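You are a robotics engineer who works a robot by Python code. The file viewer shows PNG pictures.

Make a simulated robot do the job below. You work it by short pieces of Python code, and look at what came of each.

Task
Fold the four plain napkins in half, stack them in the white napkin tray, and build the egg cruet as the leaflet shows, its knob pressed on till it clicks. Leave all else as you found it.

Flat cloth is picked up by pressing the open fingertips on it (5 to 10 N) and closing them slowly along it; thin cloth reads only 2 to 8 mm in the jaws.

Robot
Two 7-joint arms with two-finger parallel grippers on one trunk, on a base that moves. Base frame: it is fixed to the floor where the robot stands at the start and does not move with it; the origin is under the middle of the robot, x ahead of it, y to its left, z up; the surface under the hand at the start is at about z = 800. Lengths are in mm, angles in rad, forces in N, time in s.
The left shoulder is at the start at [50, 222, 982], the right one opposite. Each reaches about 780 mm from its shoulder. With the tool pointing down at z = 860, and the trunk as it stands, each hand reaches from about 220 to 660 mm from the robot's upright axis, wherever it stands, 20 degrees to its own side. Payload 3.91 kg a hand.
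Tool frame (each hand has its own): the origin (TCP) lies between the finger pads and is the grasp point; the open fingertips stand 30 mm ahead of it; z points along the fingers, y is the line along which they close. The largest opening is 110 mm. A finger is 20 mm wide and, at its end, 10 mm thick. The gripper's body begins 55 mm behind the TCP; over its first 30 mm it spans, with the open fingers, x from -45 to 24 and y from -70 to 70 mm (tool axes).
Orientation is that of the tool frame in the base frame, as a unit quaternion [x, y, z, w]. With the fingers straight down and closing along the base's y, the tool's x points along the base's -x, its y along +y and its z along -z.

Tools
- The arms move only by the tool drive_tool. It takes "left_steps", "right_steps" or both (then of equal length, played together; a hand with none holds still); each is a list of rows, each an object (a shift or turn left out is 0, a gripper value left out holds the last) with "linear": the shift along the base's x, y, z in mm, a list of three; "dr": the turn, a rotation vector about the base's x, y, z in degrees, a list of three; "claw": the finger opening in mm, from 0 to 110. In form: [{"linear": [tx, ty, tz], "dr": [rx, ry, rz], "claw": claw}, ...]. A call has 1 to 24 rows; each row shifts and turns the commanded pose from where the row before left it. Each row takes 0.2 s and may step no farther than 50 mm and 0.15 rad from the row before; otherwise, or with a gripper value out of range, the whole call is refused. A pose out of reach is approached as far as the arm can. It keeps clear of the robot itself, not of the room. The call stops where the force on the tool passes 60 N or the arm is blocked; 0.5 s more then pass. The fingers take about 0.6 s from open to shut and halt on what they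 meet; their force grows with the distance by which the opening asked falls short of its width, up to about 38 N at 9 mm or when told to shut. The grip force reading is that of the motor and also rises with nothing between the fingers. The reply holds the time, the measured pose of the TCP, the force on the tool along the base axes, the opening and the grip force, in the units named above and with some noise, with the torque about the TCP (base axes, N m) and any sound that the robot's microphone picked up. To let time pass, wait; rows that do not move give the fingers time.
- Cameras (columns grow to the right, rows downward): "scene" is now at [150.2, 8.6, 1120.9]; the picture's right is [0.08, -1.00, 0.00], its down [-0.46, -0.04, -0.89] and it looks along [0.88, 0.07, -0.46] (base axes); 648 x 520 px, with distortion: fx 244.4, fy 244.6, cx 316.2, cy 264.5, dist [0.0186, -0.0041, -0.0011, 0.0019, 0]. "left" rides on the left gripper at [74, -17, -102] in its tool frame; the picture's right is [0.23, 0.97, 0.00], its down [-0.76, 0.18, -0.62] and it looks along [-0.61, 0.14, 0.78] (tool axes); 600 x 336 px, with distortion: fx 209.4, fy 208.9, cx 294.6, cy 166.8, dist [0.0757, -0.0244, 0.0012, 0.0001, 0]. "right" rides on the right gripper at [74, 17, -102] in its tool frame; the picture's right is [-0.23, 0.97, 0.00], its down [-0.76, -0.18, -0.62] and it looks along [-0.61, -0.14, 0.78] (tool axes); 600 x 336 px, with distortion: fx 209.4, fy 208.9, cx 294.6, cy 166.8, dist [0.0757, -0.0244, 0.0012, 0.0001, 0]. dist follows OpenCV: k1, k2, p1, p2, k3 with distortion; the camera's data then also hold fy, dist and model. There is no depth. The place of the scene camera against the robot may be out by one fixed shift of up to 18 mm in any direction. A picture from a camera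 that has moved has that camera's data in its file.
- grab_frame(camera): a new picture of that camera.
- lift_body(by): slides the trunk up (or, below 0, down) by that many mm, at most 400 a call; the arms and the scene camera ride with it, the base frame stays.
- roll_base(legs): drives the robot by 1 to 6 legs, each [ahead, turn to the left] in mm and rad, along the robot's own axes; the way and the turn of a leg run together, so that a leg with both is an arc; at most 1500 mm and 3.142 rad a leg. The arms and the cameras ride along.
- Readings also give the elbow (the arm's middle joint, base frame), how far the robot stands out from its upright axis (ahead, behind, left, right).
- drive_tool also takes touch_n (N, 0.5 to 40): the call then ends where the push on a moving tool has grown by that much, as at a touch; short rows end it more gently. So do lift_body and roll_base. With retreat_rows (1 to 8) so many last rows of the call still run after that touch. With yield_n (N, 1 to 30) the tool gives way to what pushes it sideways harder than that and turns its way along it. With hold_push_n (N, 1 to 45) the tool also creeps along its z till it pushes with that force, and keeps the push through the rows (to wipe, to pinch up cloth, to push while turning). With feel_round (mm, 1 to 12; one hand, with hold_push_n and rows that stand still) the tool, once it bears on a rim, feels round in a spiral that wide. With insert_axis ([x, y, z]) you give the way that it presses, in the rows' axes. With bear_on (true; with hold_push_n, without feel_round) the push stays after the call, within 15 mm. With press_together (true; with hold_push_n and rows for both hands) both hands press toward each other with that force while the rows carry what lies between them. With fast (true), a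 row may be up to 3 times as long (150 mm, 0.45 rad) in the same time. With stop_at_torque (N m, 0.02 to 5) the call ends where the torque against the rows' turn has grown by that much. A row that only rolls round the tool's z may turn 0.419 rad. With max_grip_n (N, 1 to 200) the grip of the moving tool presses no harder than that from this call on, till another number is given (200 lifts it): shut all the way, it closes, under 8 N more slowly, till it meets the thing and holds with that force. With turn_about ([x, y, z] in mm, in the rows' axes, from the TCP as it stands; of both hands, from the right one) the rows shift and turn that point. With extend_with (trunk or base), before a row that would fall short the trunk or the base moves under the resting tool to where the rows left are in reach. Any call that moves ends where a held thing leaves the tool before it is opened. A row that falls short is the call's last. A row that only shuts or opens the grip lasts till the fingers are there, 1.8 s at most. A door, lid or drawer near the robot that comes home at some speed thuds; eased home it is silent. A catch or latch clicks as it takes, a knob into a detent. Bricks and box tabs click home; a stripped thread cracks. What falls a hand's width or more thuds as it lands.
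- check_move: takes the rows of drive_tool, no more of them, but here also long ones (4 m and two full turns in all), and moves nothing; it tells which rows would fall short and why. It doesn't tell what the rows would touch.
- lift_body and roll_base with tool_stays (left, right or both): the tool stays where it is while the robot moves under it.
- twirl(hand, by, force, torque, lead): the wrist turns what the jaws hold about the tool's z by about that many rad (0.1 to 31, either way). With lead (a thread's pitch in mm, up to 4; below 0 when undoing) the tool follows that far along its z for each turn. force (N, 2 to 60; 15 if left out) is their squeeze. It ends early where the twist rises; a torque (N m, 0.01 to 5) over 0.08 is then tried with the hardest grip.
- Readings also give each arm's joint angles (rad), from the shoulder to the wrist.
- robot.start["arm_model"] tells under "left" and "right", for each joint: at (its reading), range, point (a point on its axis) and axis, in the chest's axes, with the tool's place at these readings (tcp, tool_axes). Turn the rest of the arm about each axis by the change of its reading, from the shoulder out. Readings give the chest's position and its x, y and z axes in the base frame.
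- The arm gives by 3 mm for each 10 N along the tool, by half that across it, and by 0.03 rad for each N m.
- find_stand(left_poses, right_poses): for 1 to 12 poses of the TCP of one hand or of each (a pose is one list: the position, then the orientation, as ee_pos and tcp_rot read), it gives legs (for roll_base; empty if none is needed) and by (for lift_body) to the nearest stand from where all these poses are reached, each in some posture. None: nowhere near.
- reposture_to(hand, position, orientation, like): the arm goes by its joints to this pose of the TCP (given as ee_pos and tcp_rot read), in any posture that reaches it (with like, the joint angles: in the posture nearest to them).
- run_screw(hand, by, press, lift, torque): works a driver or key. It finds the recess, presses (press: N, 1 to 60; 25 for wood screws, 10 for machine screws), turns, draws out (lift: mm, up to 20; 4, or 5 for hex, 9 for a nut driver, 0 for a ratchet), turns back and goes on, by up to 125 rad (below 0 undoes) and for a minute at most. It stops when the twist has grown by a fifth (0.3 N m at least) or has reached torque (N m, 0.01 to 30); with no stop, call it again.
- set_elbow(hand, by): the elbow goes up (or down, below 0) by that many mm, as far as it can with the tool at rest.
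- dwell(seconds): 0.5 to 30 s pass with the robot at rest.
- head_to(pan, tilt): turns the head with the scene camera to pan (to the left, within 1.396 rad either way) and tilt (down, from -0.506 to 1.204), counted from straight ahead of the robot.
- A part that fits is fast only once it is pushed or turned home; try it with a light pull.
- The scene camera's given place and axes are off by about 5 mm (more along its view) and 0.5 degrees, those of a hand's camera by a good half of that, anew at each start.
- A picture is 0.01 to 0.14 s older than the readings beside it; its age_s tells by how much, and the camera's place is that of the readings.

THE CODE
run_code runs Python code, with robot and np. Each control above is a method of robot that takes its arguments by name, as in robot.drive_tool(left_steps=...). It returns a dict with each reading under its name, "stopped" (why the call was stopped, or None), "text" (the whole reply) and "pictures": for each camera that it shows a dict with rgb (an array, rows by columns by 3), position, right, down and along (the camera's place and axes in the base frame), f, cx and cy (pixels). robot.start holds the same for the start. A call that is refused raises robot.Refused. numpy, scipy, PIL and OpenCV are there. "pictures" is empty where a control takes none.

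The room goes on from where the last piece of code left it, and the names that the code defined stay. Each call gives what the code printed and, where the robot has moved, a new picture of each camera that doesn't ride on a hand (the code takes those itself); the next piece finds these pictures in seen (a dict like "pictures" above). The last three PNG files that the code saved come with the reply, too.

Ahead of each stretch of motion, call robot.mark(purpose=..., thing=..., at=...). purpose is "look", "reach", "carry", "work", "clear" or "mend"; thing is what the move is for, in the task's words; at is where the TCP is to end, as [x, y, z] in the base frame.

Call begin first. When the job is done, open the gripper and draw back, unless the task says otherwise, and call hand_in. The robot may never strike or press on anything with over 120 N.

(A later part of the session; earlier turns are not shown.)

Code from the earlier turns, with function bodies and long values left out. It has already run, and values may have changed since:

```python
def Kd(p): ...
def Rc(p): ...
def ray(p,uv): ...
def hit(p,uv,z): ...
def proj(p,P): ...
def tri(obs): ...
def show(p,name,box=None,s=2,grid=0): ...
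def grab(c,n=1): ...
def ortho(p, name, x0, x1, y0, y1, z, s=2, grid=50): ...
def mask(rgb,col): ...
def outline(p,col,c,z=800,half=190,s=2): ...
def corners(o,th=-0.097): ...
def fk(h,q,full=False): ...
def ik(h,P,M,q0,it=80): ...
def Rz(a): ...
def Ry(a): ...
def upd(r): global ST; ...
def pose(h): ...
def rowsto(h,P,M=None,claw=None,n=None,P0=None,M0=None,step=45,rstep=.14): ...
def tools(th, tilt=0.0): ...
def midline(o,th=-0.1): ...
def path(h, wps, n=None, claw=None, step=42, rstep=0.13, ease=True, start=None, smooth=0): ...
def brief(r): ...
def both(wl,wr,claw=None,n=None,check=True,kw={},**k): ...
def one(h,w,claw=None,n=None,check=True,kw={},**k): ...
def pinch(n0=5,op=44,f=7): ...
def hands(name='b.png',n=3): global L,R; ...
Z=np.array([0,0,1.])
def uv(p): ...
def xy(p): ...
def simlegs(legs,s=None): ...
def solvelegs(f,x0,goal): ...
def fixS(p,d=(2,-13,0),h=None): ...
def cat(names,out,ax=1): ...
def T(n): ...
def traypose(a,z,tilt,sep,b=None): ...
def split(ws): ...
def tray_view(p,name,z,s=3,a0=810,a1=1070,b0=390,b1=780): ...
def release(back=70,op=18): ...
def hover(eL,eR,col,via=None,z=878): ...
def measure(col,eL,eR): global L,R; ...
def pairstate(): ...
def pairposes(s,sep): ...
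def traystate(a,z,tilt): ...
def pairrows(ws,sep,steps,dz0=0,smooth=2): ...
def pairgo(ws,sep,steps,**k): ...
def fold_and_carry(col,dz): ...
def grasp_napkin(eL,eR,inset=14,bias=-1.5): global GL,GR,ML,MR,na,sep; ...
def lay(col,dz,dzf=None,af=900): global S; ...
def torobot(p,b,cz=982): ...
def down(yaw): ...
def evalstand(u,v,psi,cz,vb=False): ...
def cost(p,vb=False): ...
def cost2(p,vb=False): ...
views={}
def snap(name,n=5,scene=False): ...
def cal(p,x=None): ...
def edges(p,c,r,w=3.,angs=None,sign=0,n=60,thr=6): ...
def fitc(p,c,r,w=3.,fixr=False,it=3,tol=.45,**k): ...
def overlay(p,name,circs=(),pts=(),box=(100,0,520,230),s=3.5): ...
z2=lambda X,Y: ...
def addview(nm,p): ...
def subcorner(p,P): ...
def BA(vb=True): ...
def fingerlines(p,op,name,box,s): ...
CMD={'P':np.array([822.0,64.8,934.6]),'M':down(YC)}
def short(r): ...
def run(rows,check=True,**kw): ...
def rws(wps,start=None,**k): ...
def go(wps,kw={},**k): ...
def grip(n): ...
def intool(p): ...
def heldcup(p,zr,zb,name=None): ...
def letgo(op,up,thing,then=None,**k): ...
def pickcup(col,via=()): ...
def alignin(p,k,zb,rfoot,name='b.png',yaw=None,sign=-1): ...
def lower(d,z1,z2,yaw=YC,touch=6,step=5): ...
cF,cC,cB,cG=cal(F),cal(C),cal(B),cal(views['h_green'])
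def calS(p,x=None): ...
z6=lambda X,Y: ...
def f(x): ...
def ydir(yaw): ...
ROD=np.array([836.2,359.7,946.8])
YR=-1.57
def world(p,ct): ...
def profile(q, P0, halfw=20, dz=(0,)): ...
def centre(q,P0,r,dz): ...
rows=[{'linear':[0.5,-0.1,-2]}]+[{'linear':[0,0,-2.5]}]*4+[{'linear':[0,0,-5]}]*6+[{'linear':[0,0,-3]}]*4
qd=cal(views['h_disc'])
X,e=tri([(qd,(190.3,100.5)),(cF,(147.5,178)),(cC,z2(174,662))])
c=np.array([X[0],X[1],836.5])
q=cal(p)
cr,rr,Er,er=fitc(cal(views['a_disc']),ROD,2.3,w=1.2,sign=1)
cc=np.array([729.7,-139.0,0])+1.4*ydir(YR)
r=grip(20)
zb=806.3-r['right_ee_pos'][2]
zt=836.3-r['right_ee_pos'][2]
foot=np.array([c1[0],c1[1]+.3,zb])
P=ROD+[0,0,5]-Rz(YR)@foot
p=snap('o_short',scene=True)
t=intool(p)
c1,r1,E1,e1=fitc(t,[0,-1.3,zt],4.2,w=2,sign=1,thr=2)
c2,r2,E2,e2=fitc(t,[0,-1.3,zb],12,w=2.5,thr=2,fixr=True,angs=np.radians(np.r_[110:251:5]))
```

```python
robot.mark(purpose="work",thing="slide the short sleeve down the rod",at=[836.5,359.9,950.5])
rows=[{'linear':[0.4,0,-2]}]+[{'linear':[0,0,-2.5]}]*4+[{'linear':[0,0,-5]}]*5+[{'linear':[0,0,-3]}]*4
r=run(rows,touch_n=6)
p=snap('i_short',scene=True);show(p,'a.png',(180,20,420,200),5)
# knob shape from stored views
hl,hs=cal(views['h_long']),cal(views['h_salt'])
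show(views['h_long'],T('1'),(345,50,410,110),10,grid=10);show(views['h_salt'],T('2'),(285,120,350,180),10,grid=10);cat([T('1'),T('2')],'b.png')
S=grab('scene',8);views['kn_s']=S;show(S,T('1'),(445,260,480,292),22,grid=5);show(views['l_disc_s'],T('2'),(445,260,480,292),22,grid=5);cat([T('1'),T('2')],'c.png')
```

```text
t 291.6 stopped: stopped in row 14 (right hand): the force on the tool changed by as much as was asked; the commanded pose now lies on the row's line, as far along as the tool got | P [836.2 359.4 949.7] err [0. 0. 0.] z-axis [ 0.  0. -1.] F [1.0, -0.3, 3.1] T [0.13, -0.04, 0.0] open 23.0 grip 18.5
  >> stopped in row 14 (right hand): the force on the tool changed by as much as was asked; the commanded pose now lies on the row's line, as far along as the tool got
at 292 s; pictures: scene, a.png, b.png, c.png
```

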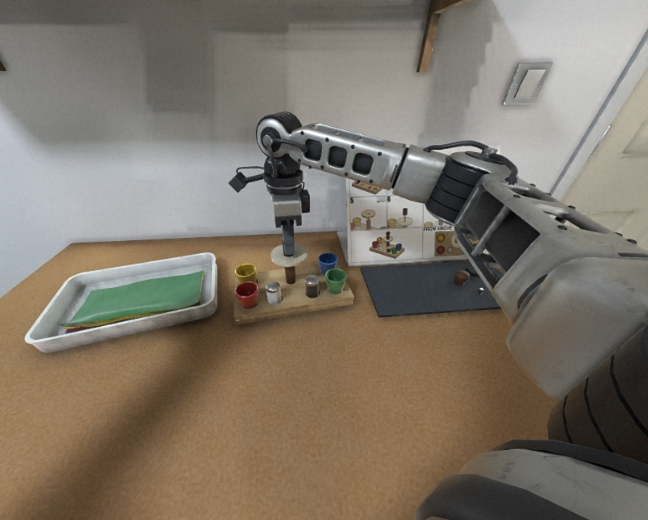

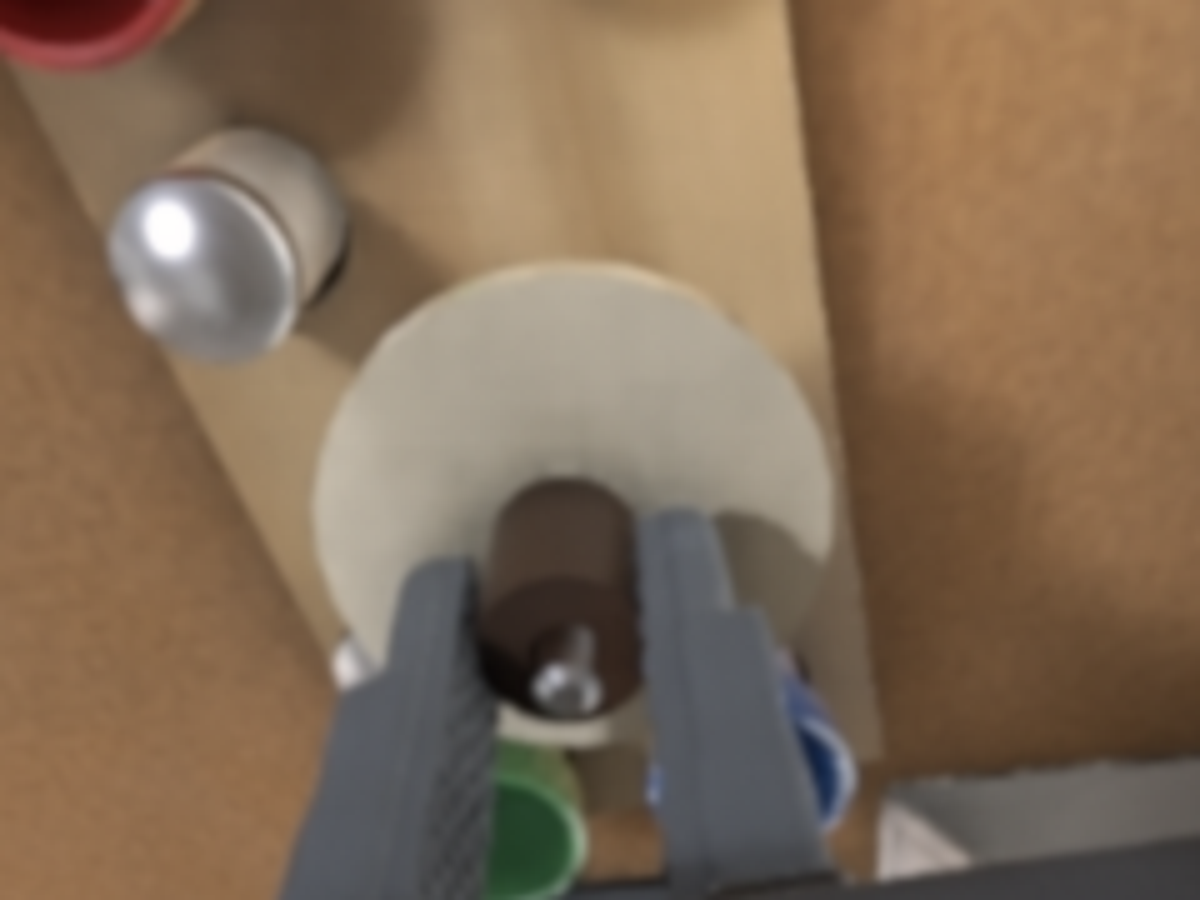

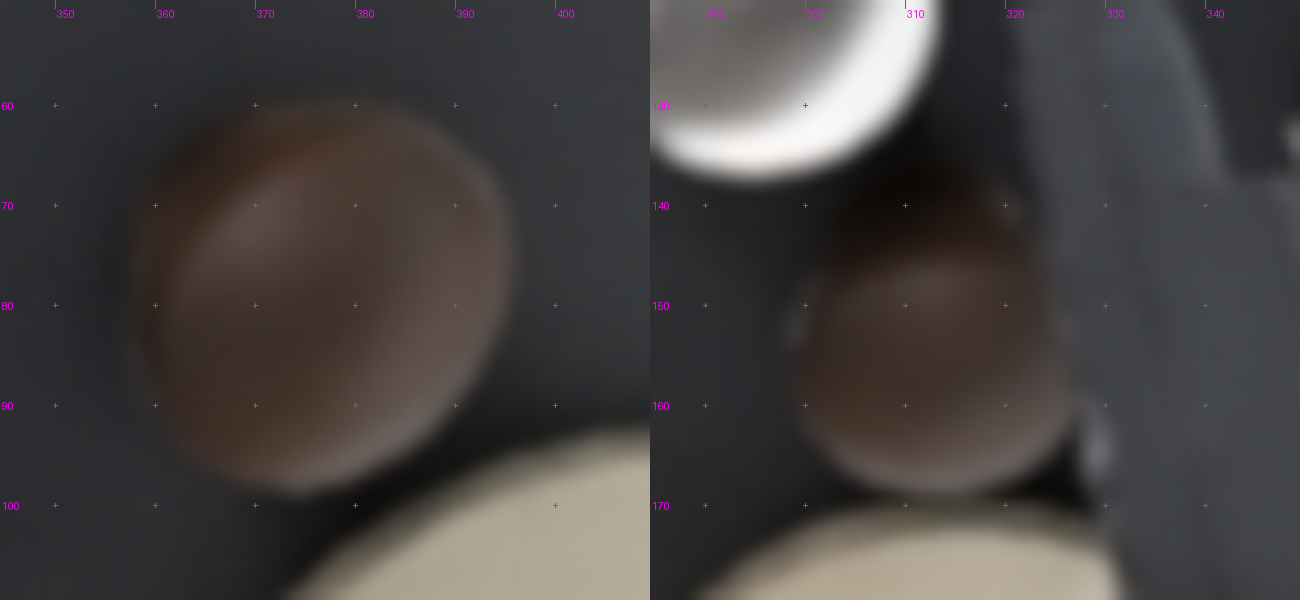

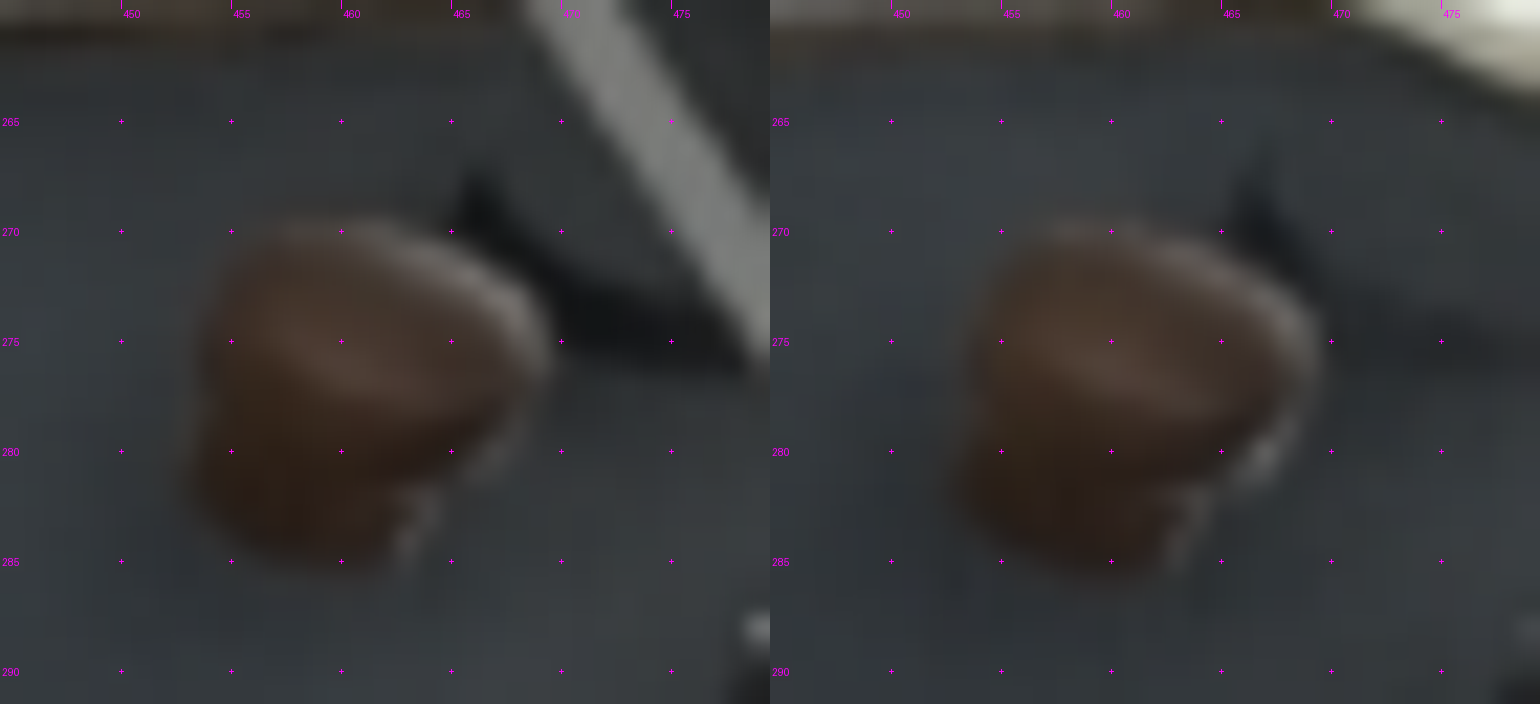

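```python
P=CMD['P'].copy();robot.mark(purpose="clear",thing="short sleeve",at=(P+[0,-45,22]).tolist())
run([{'linear':[0,0,0],'claw':46}]+rws([(P+[0,-4,12],None),(P+[0,-45,22],None)],step=18))
snap('a_short')
c=np.array([778.2,-49.4,831])
robot.mark(purpose="reach",thing="knob of the cruet",at=[c[0],c[1],845])
go([((825,215,965),None),((783,-15,912),None),((c[0],c[1],888),None)],step=40,smooth=1)
p=snap('h_knob',n=8);q=cal(p)
overlay(q,'a.png',circs=[(c,16),(c-[0,0,9],16),(c-[0,0,25],12)],box=(240,60,350,170),s=9);show(views['a_short'],'b.png',(150,0,450,200),4)
cr,rr,Er,er=fitc(cal(views['a_short']),ROD,3.5,w=1.0,sign=-1);print('rod tip outer',cr,rr,er)
```

```text
t 293.4 stopped: None | P [836.  314.9 971.5] err [-0.2  0.5 -0.2] z-axis [ 0.  0. -1.] F [1.0, 1.1, 0.6] T [-0.15, 0.15, 0.05] open 46.1 grip 0.0
t 296.1 stopped: None | P [777.9 -49.9 888.1] err [-0.3 -0.5  0.1] z-axis [-0.  0. -1.] F [0.6, 0.8, 1.6] T [-0.02, 0.04, 0.01] open 46.1 grip 0.1
rod tip outer [835.69 360.36 946.8 ] 4.204597109220497 0.047846784014860276
at 296 s; pictures: scene, a.png, b.png
```

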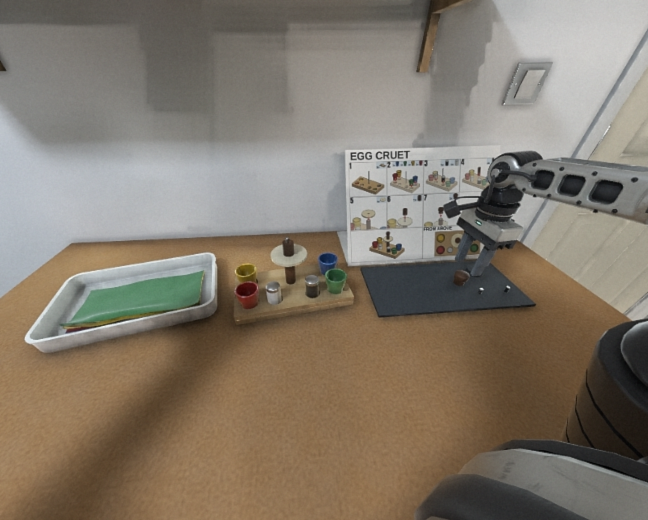

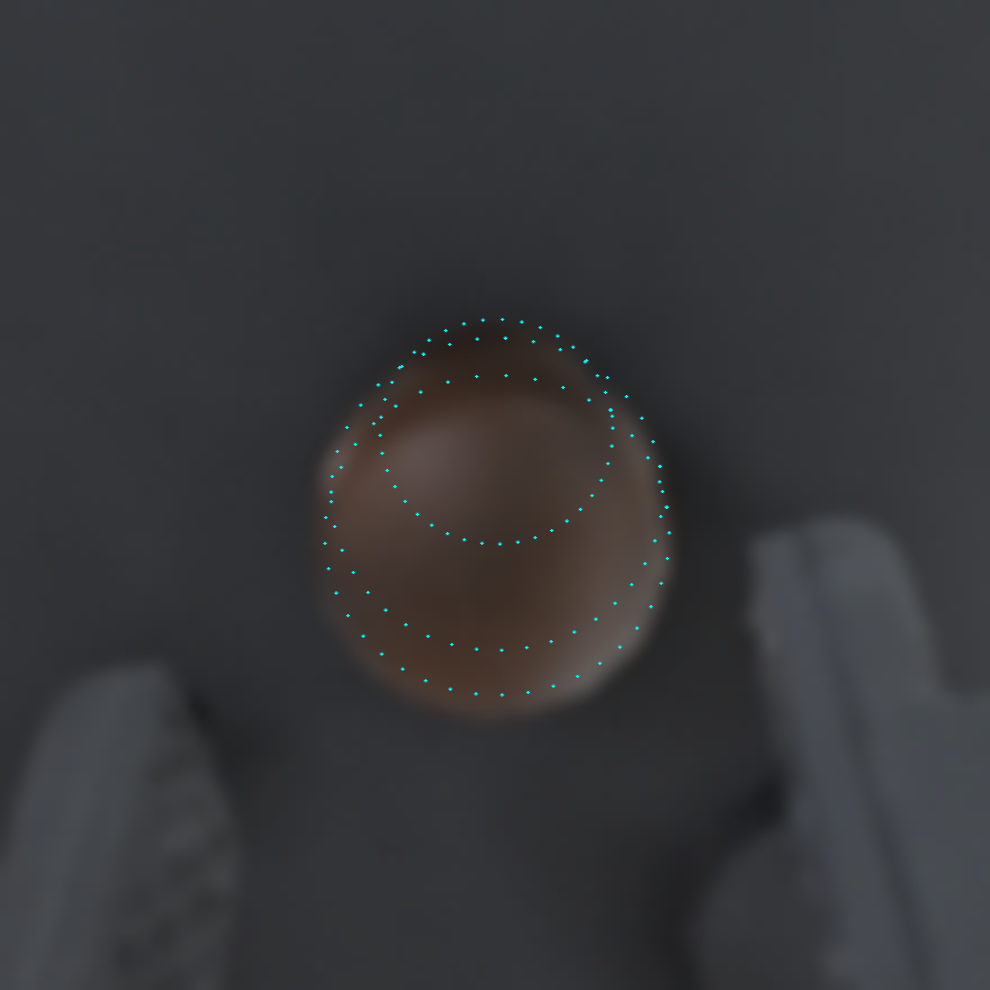

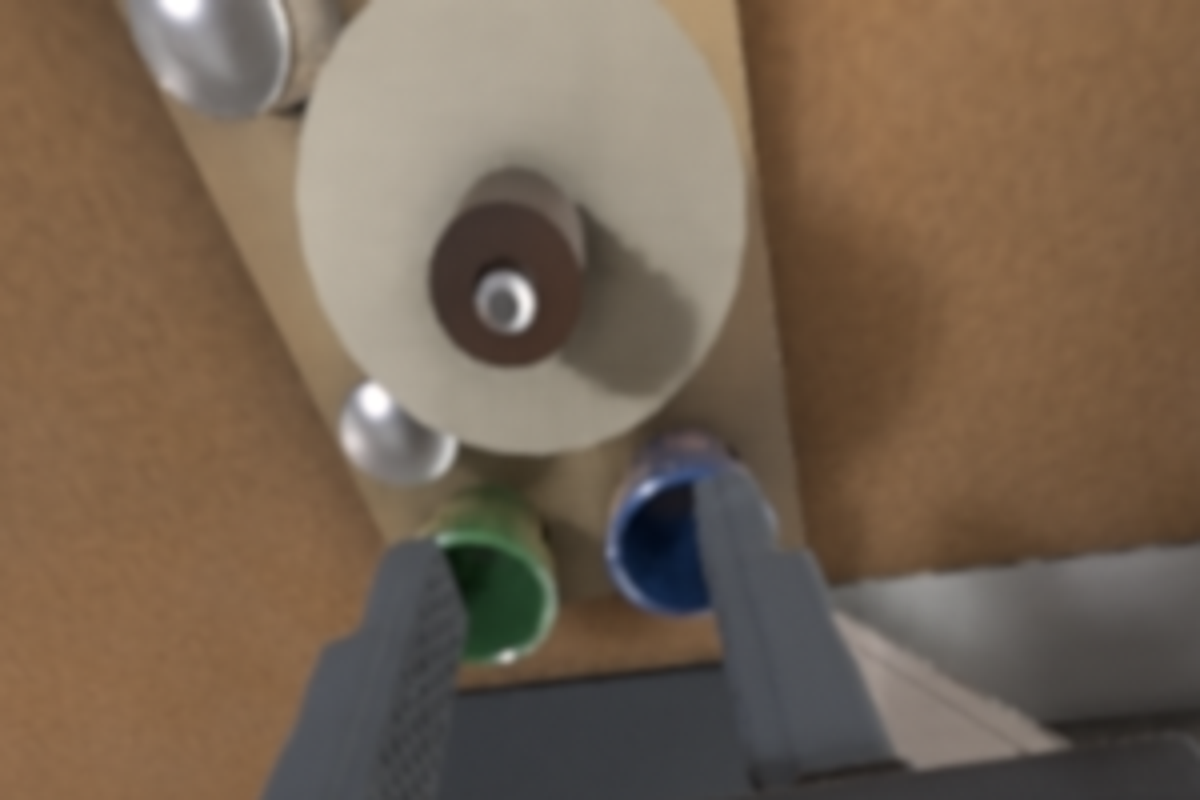

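```python
cc=np.array([777.7,-49.6,0])+1.4*ydir(YR)
go([((cc[0],cc[1],872),None),((cc[0],cc[1],845),None)],step=15)
snap('d_knob',n=8)
r=grip(200);print(r['right_opening']);assert 27<r['right_opening']<36;zb=806.3-r['right_ee_pos'][2];print(zb)
snap('g_knob',n=8)
ROD[:2]=(835.5,359.9)
foot=np.array([0,-1.2,zb]);P=ROD+[0,0,5]-Rz(YR)@foot
robot.mark(purpose="carry",thing="knob onto the rod",at=[P[0],P[1],976])
go([((cc[0],cc[1],890),None),((790,30,945),None),((830,275,P[2]+14),None),((P[0],P[1]-12,P[2]+14),None),((P[0],P[1],P[2]+8),None),(P,None)],step=34,smooth=1)
p=snap('o_knob',n=8,scene=True);t=intool(p)
c2,r2,E2,e2=fitc(t,[0,-1.3,zb],12,w=2.5,thr=2,fixr=True,angs=np.radians(np.r_[125:236:5]));print('foot in tool',c2,len(E2),e2,'foot - rod',world(p,c2)-ROD)
overlay(cal(p),'a.png',circs=[(ROD,3.5)],pts=list(E2),box=(230,40,370,190),s=7);show(views['o_knob_s'],'c.png',(260,200,320,280),13)
show(views['d_knob'],T('1'),(240,80,350,190),6);show(views['g_knob'],T('2'),(240,80,350,190),6);cat([T('1'),T('2')],'b.png')
q=calS(views['o_knob_s']);print('sleeve',centre(q,ROD,12,np.arange(-32,-16,2)))
```

```text
t 297.4 stopped: None | P [779.6 -49.5 844.5] err [ 0.5  0.1 -0.5] z-axis [-0.  0. -1.] F [-0.1, -1.1, 2.0] T [0.2, -0.12, 0.11] open 46.1 grip 0.1
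t 297.9 stopped: None | P [779.5 -49.7 844.6] err [ 0.4 -0.1 -0.4] z-axis [-0.  0. -1.] F [-0.1, -1.2, 2.1] T [0.22, -0.15, 0.1] open 30.0 grip 37.9
30.0
-38.30000000000007
t 301.6 stopped: None | P [836.9 359.6 989.6] err [ 0.2 -0.3 -0.5] z-axis [ 0.  0. -1.] F [-0.2, -0.5, 0.8] T [0.08, -0.17, 0.11] open 30.0 grip 37.7
foot in tool [  0.25  -1.43 -38.3 ] 20 0.07193789083191704 foot - rod [-0.03 -0.44  4.5 ]
sleeve (np.float64(-0.0), np.float64(11.6))
at 302 s; pictures: scene, a.png, c.png, b.png
```

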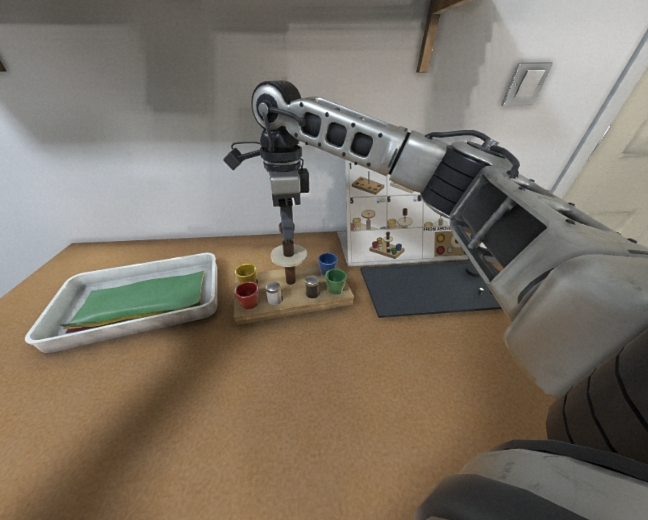

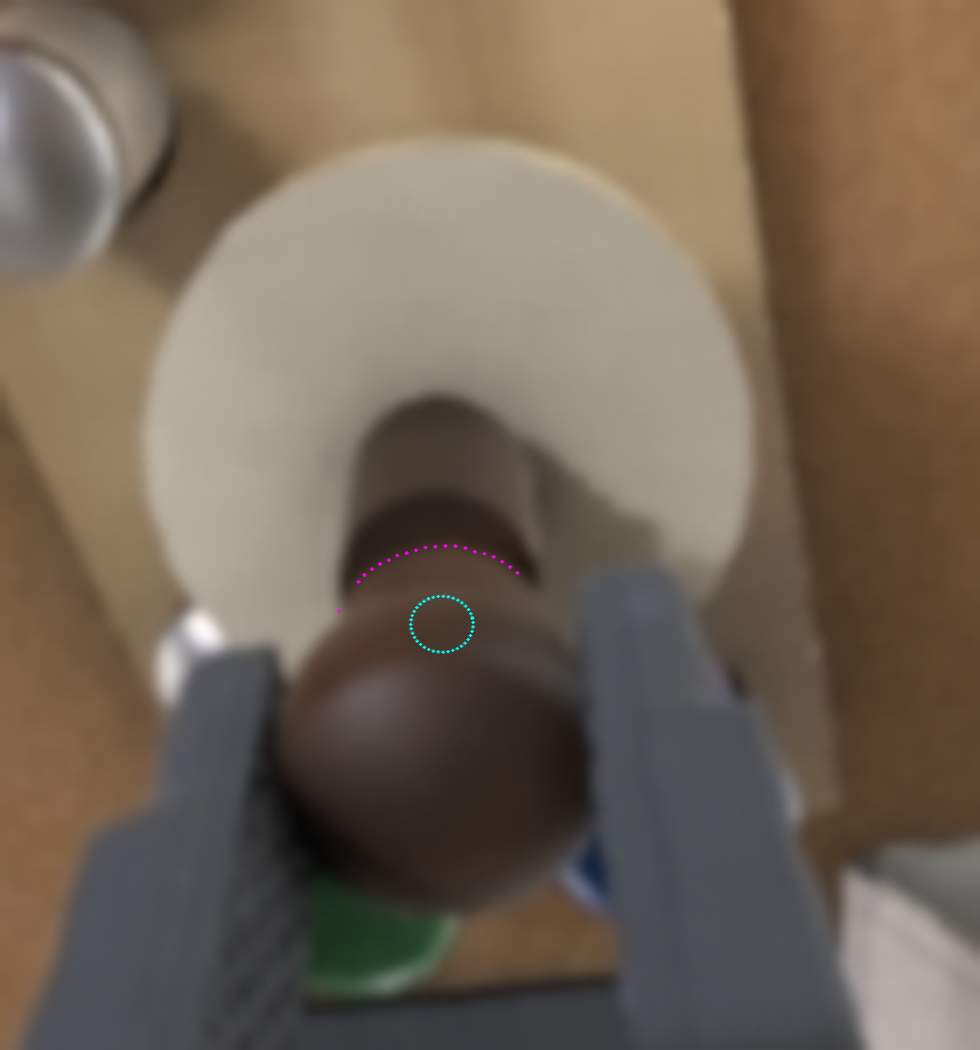

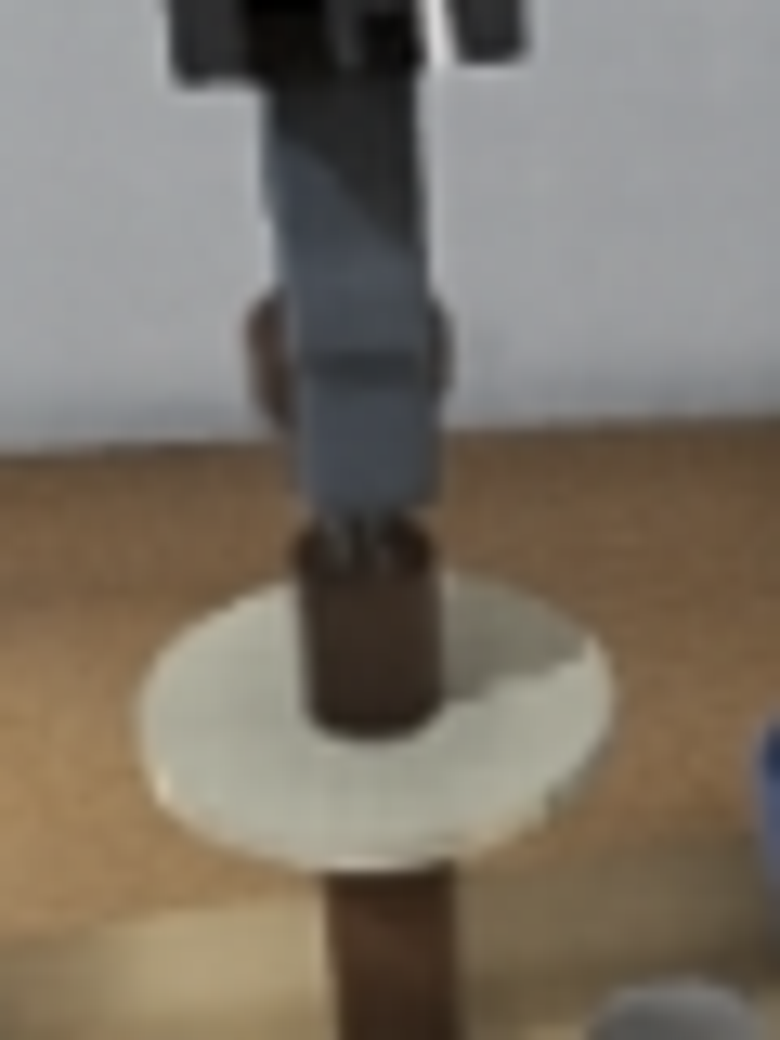

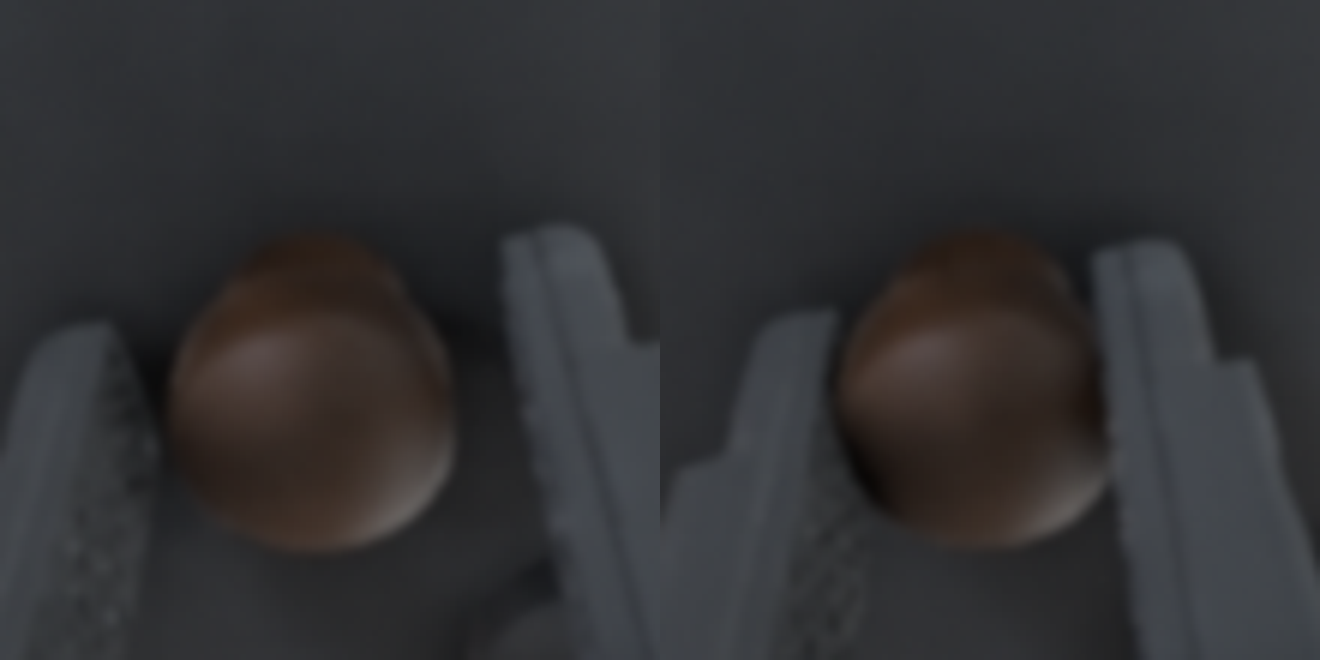

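```python
print(CMD)
p=grab('scene',3)
show(p,'a.png',(220,180,380,330),5)
```

```text
{'P': array([836.7, 359.9, 990.1]), 'M': array([[ 0.,  1.,  0.],
       [ 1., -0.,  0.],
       [ 0., -0., -1.]])}
at 302 s; pictures: a.png
```

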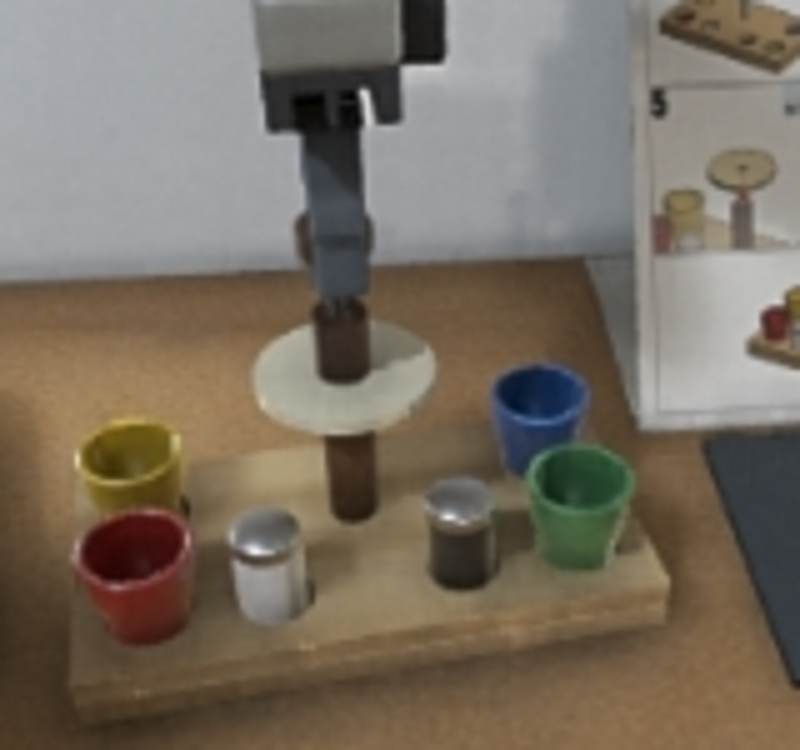

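```python
robot.mark(purpose="work",thing="press the knob on to the cruet's rod",at=[836.7,360.2,975.4])
rows=[{'linear':[0,0.3,-3]}]+[{'linear':[0,0,-2]}]*6
r=run(rows,touch_n=7)
p=snap('k_touch',5,True)
show(views['k_touch_s'],'a.png',(260,200,320,280),10)
show(p,'b.png',(150,60,450,336),3)
```

```text
t 303.2 stopped: None | P [836.8 360.1 977.1] err [ 0.1 -0.1  2. ] z-axis [ 0.  0. -1.] F [0.5, 0.6, 5.5] T [0.03, 0.0, 0.03] open 30.0 grip 38.0
at 303 s; pictures: scene, a.png, b.png
```

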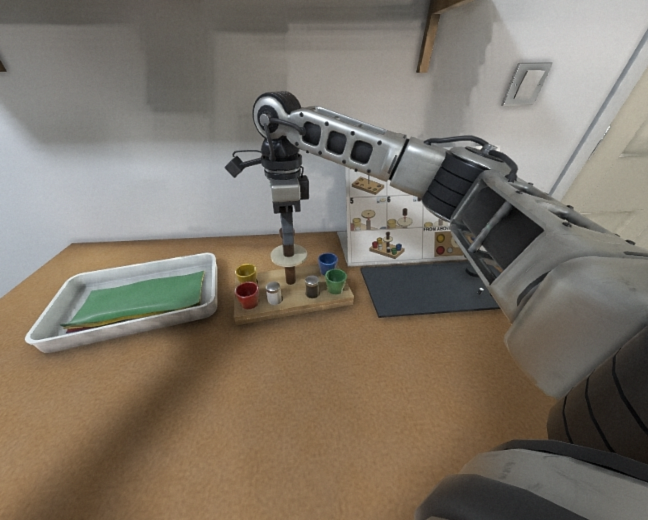

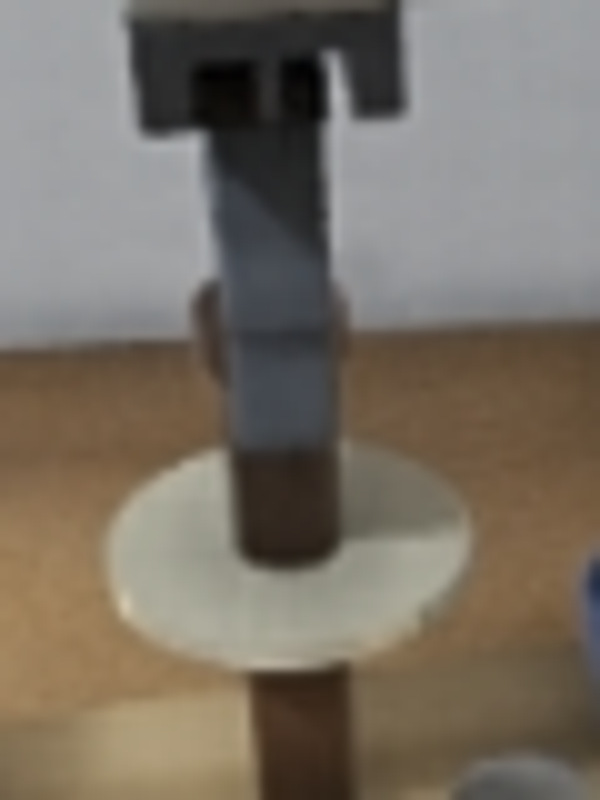

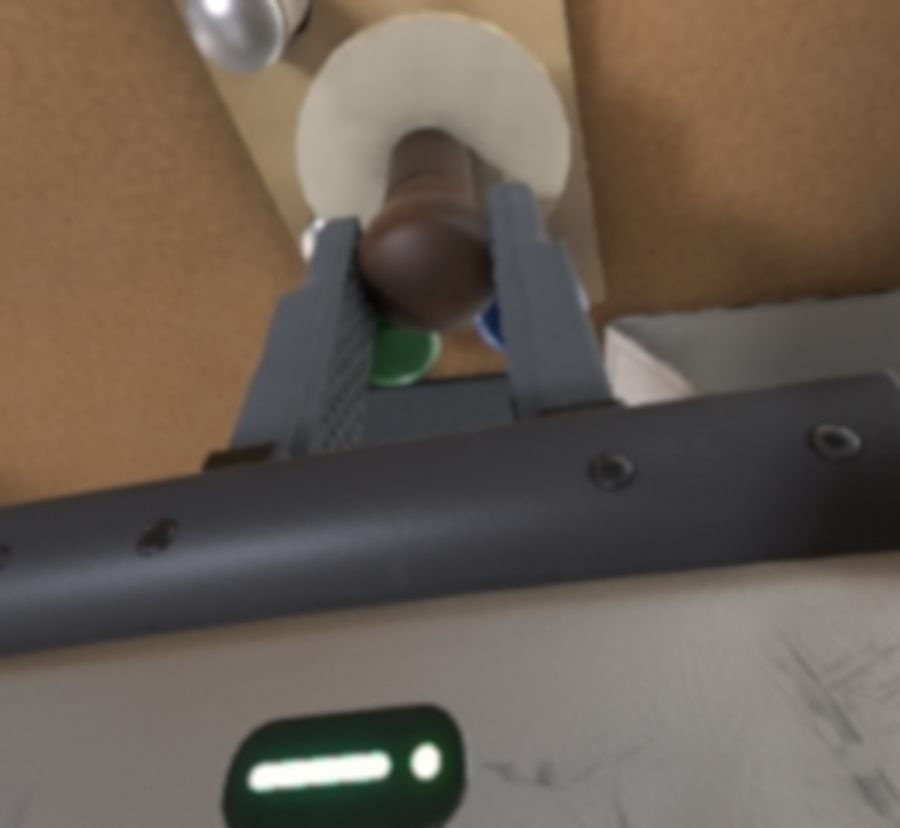

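```python
rows=[{'linear':[0,0,-1.5]}]*6
r=run(rows,touch_n=28)
print(r['text'])
p=snap('k_press',5,True)
show(views['k_press_s'],'a.png',(260,200,320,280),10)
show(p,'b.png',(150,60,450,336),3)
```

```text
t 304.6 stopped: None | P [836.8 360.4 976. ] err [0.1 0.2 9.9] z-axis [ 0.    0.01 -1.  ] F [1.5, -0.7, 19.6] T [-0.19, 0.16, 0.08] open 30.0 grip 37.5
  >> heard: snap
time: 304.6
left_ee_pos: [661.2, 732.4, 1037.8]
left_tcp_rot: [0.813, -0.522, 0.14, -0.219]
left_ft_force: [0.1, 0.7, -1.0]
left_torque: [-0.18, 0.18, -0.05]
left_opening: 18.1
left_grasp_force: 0.1
left_joint angles: [2.082, 0.635, -1.873, 1.819, -1.658, 1.274, -0.372]
left_elbow: [340.0, 859.0, 1216.9]
right_ee_pos: [836.8, 360.4, 976.0]
right_tcp_rot: [0.708, 0.706, 0.003, -0.001]
right_ft_force: [1.5, -0.7, 19.6]
right_torque: [-0.19, 0.16, 0.08]
right_opening: 30.0
right_grasp_force: 37.5
right_joint angles: [1.543, 0.785, -1.306, 1.396, -1.634, 1.803, -0.539]
right_elbow: [676.0, 130.0, 1098.0]
right joints allow a turn about the tool's z of: [3.491, -2.443]
trunk travel left (down, up): [-340.0, 142.0]
robot x, y, heading: [256.6, 396.8, 0.423]
stands out: [590.0, 290.0, 450.0, 490.0]
chest position: [251.0, 397.1, 1099.1]
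chest axes: [[0.9098, 0.4151, 0.0015], [-0.4151, 0.9098, -0.0006], [-0.0016, 0.0, 1.0]]
head pan, tilt: [-0.618, 0.658]
heard: snap
stops so far: 1
at 305 s; pictures: scene, a.png, b.png
```

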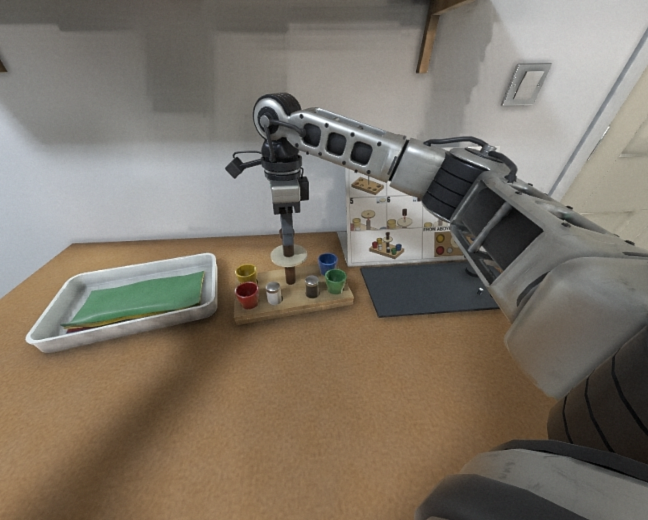

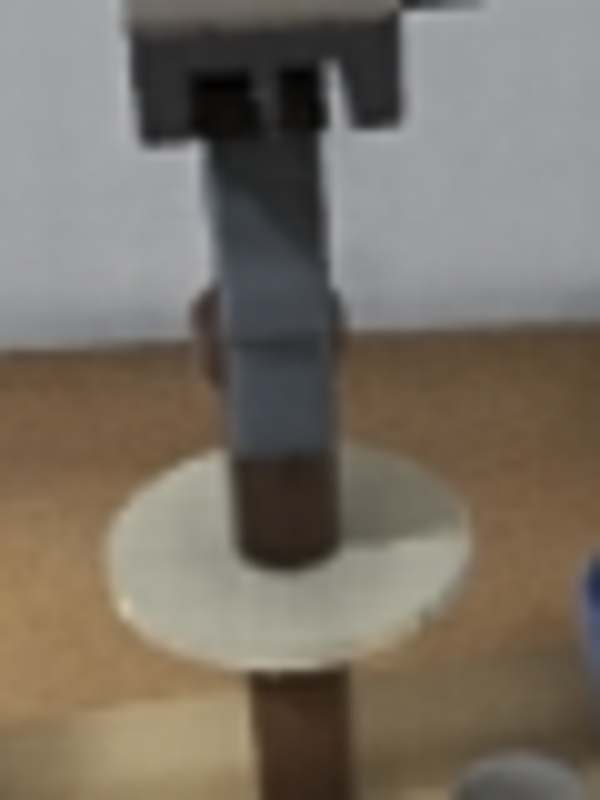

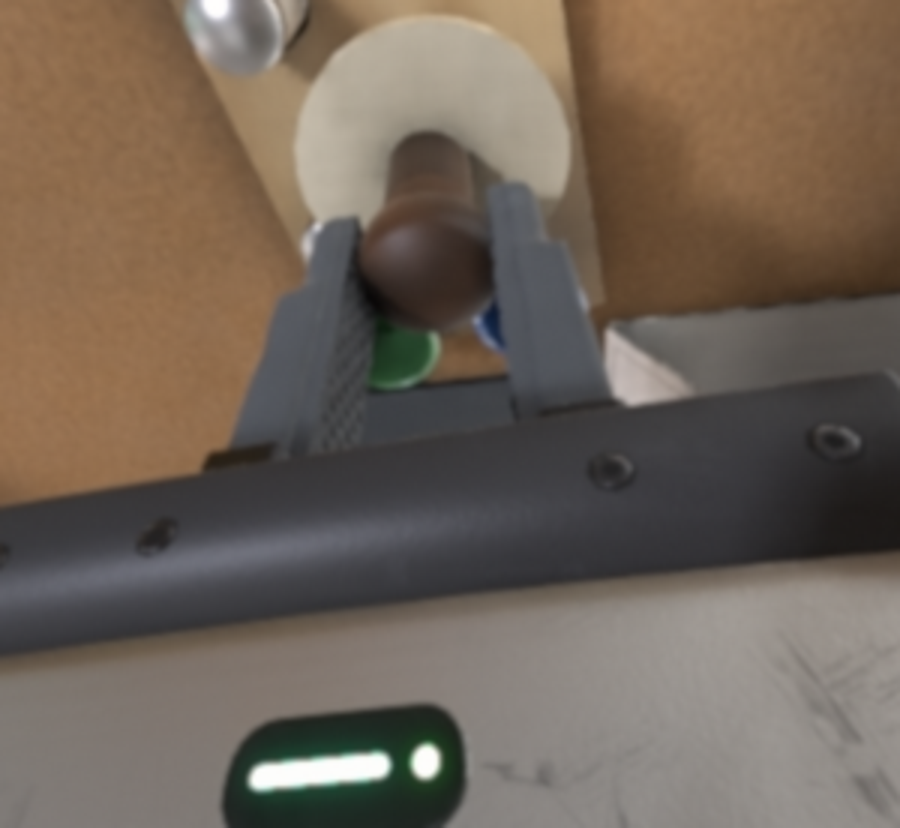

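```python
robot.mark(purpose="work",thing="check the knob with a light pull",at=[836.7,360.2,977.5])
rows=[{'linear':[0,0,-0+4]},{'linear':[0,0,4]},{'linear':[0,0,2.5]},{'linear':[0,0,1.5]},{'linear':[0,0,0]},{'linear':[0,0,0]}]
r=run(rows)
p=snap('k_pull',5,True)
show(views['k_pull_s'],'a.png',(220,180,380,330),5)
show(p,'b.png',(150,60,450,336),3)
```

```text
t 305.9 stopped: None | P [836.9 360.5 976. ] err [ 0.2  0.3 -2.1] z-axis [ 0.  0. -1.] F [-0.4, 1.1, -3.2] T [-0.03, -0.1, 0.02] open 30.0 grip 38.3
at 306 s; pictures: scene, a.png, b.png
```

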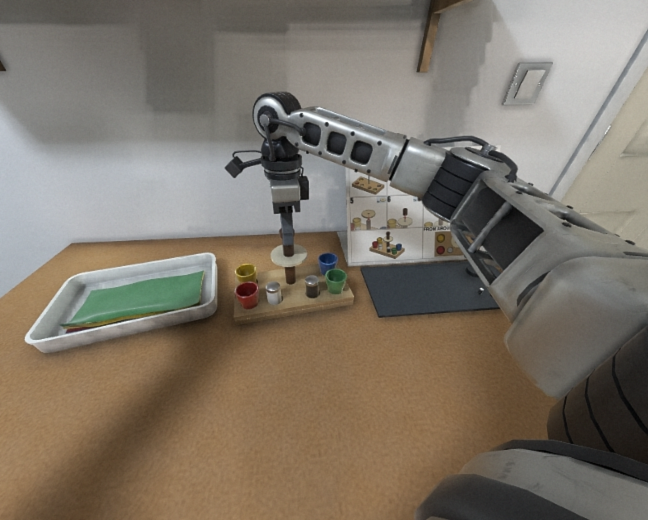

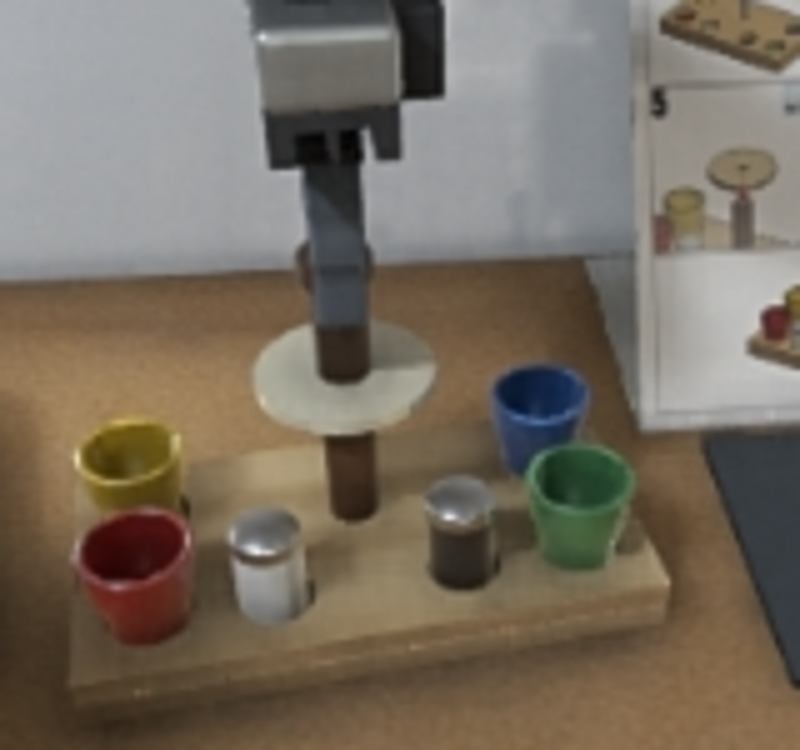

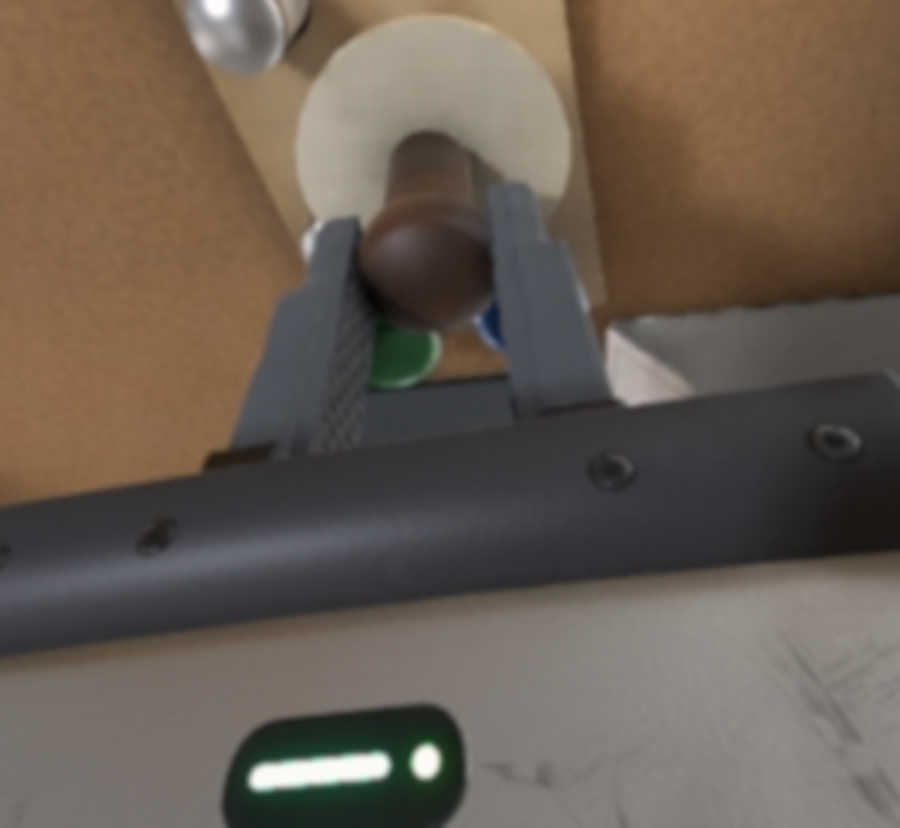

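```python
P=CMD['P'].copy()
end=np.array([715.,290.,1050.])
robot.mark(purpose="clear",thing="egg cruet's knob",at=end.tolist())
P0=P+np.array([0,0,-2.])
rows=[{'linear':[0,0,-2],'claw':60},{'linear':[0,0,0],'claw':60}]+rws([(P0+Z*55,None),(end,None)],start=(P0,CMD['M']),step=28)
for i,x in enumerate(rows):
    if i>=4: x['claw']=110
left=[{'linear':[0,0,0]} if i<4 else {'linear':[0,0,0],'claw':110} for i in range(len(rows))]
cum=P.copy()
for x in rows:
    cum=cum+np.array(x['linear']);print(cum.round(1),x.get('claw'),np.round(x.get('dr',[0,0,0]),2))
print(robot.check_move(left_steps=left,right_steps=rows)['text'])
```

```text
[836.7 360.2 976.1] 60 [0 0 0]
[836.7 360.2 976.1] 60 [0 0 0]
[836.7 360.2 988.4] None [0. 0. 0.]
[ 836.7  360.2 1013. ] None [0. 0. 0.]
[ 831.1  357.  1032. ] 110 [0. 0. 0.]
[ 810.   344.8 1035.2] 110 [0. 0. 0.]
[ 788.9  332.6 1038.5] 110 [0. 0. 0.]
[ 767.8  320.4 1041.8] 110 [0. 0. 0.]
[ 746.7  308.3 1045.1] 110 [0. 0. 0.]
[ 725.6  296.1 1048.4] 110 [0. 0. 0.]
[ 715.  290. 1050.] 110 [0. 0. 0.]
every row is in reach
at 306 s; pictures: scene
```

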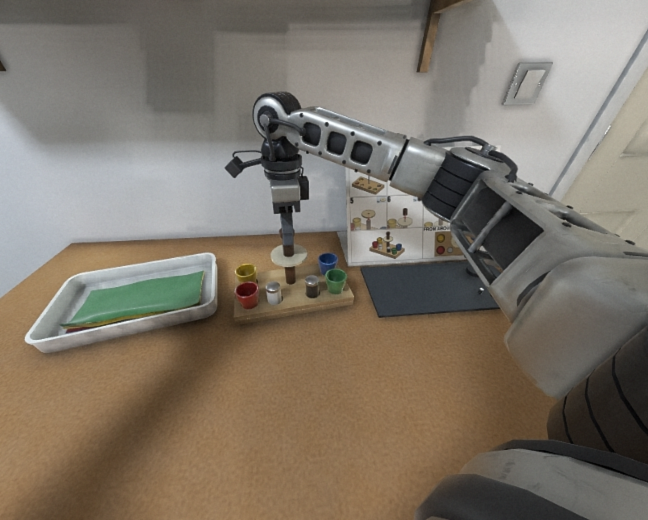

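```python
r=robot.drive_tool(left_steps=left,right_steps=rows)
CMD['P']=end.copy()
short(r);print(r['left_ee_pos'],r['left_opening'])
p=snap('final',5,True)
s=views['final_s']
show(s,'a.png',(220,200,380,335),6)
show(s,'b.png',(10,230,240,370),4)
show(p,'c.png',(0,0,600,336),2)
```

```text
t 308.5 stopped: None | P [ 714.6  289.7 1050. ] err [-0.4 -0.3  0. ] z-axis [ 0.    0.01 -1.  ] F [2.4, 1.0, 0.3] T [-0.03, 0.23, 0.02] open 109.8 grip 0.1
[662.4, 732.7, 1037.4] 109.9
at 309 s; pictures: scene, a.png, b.png, c.png
```

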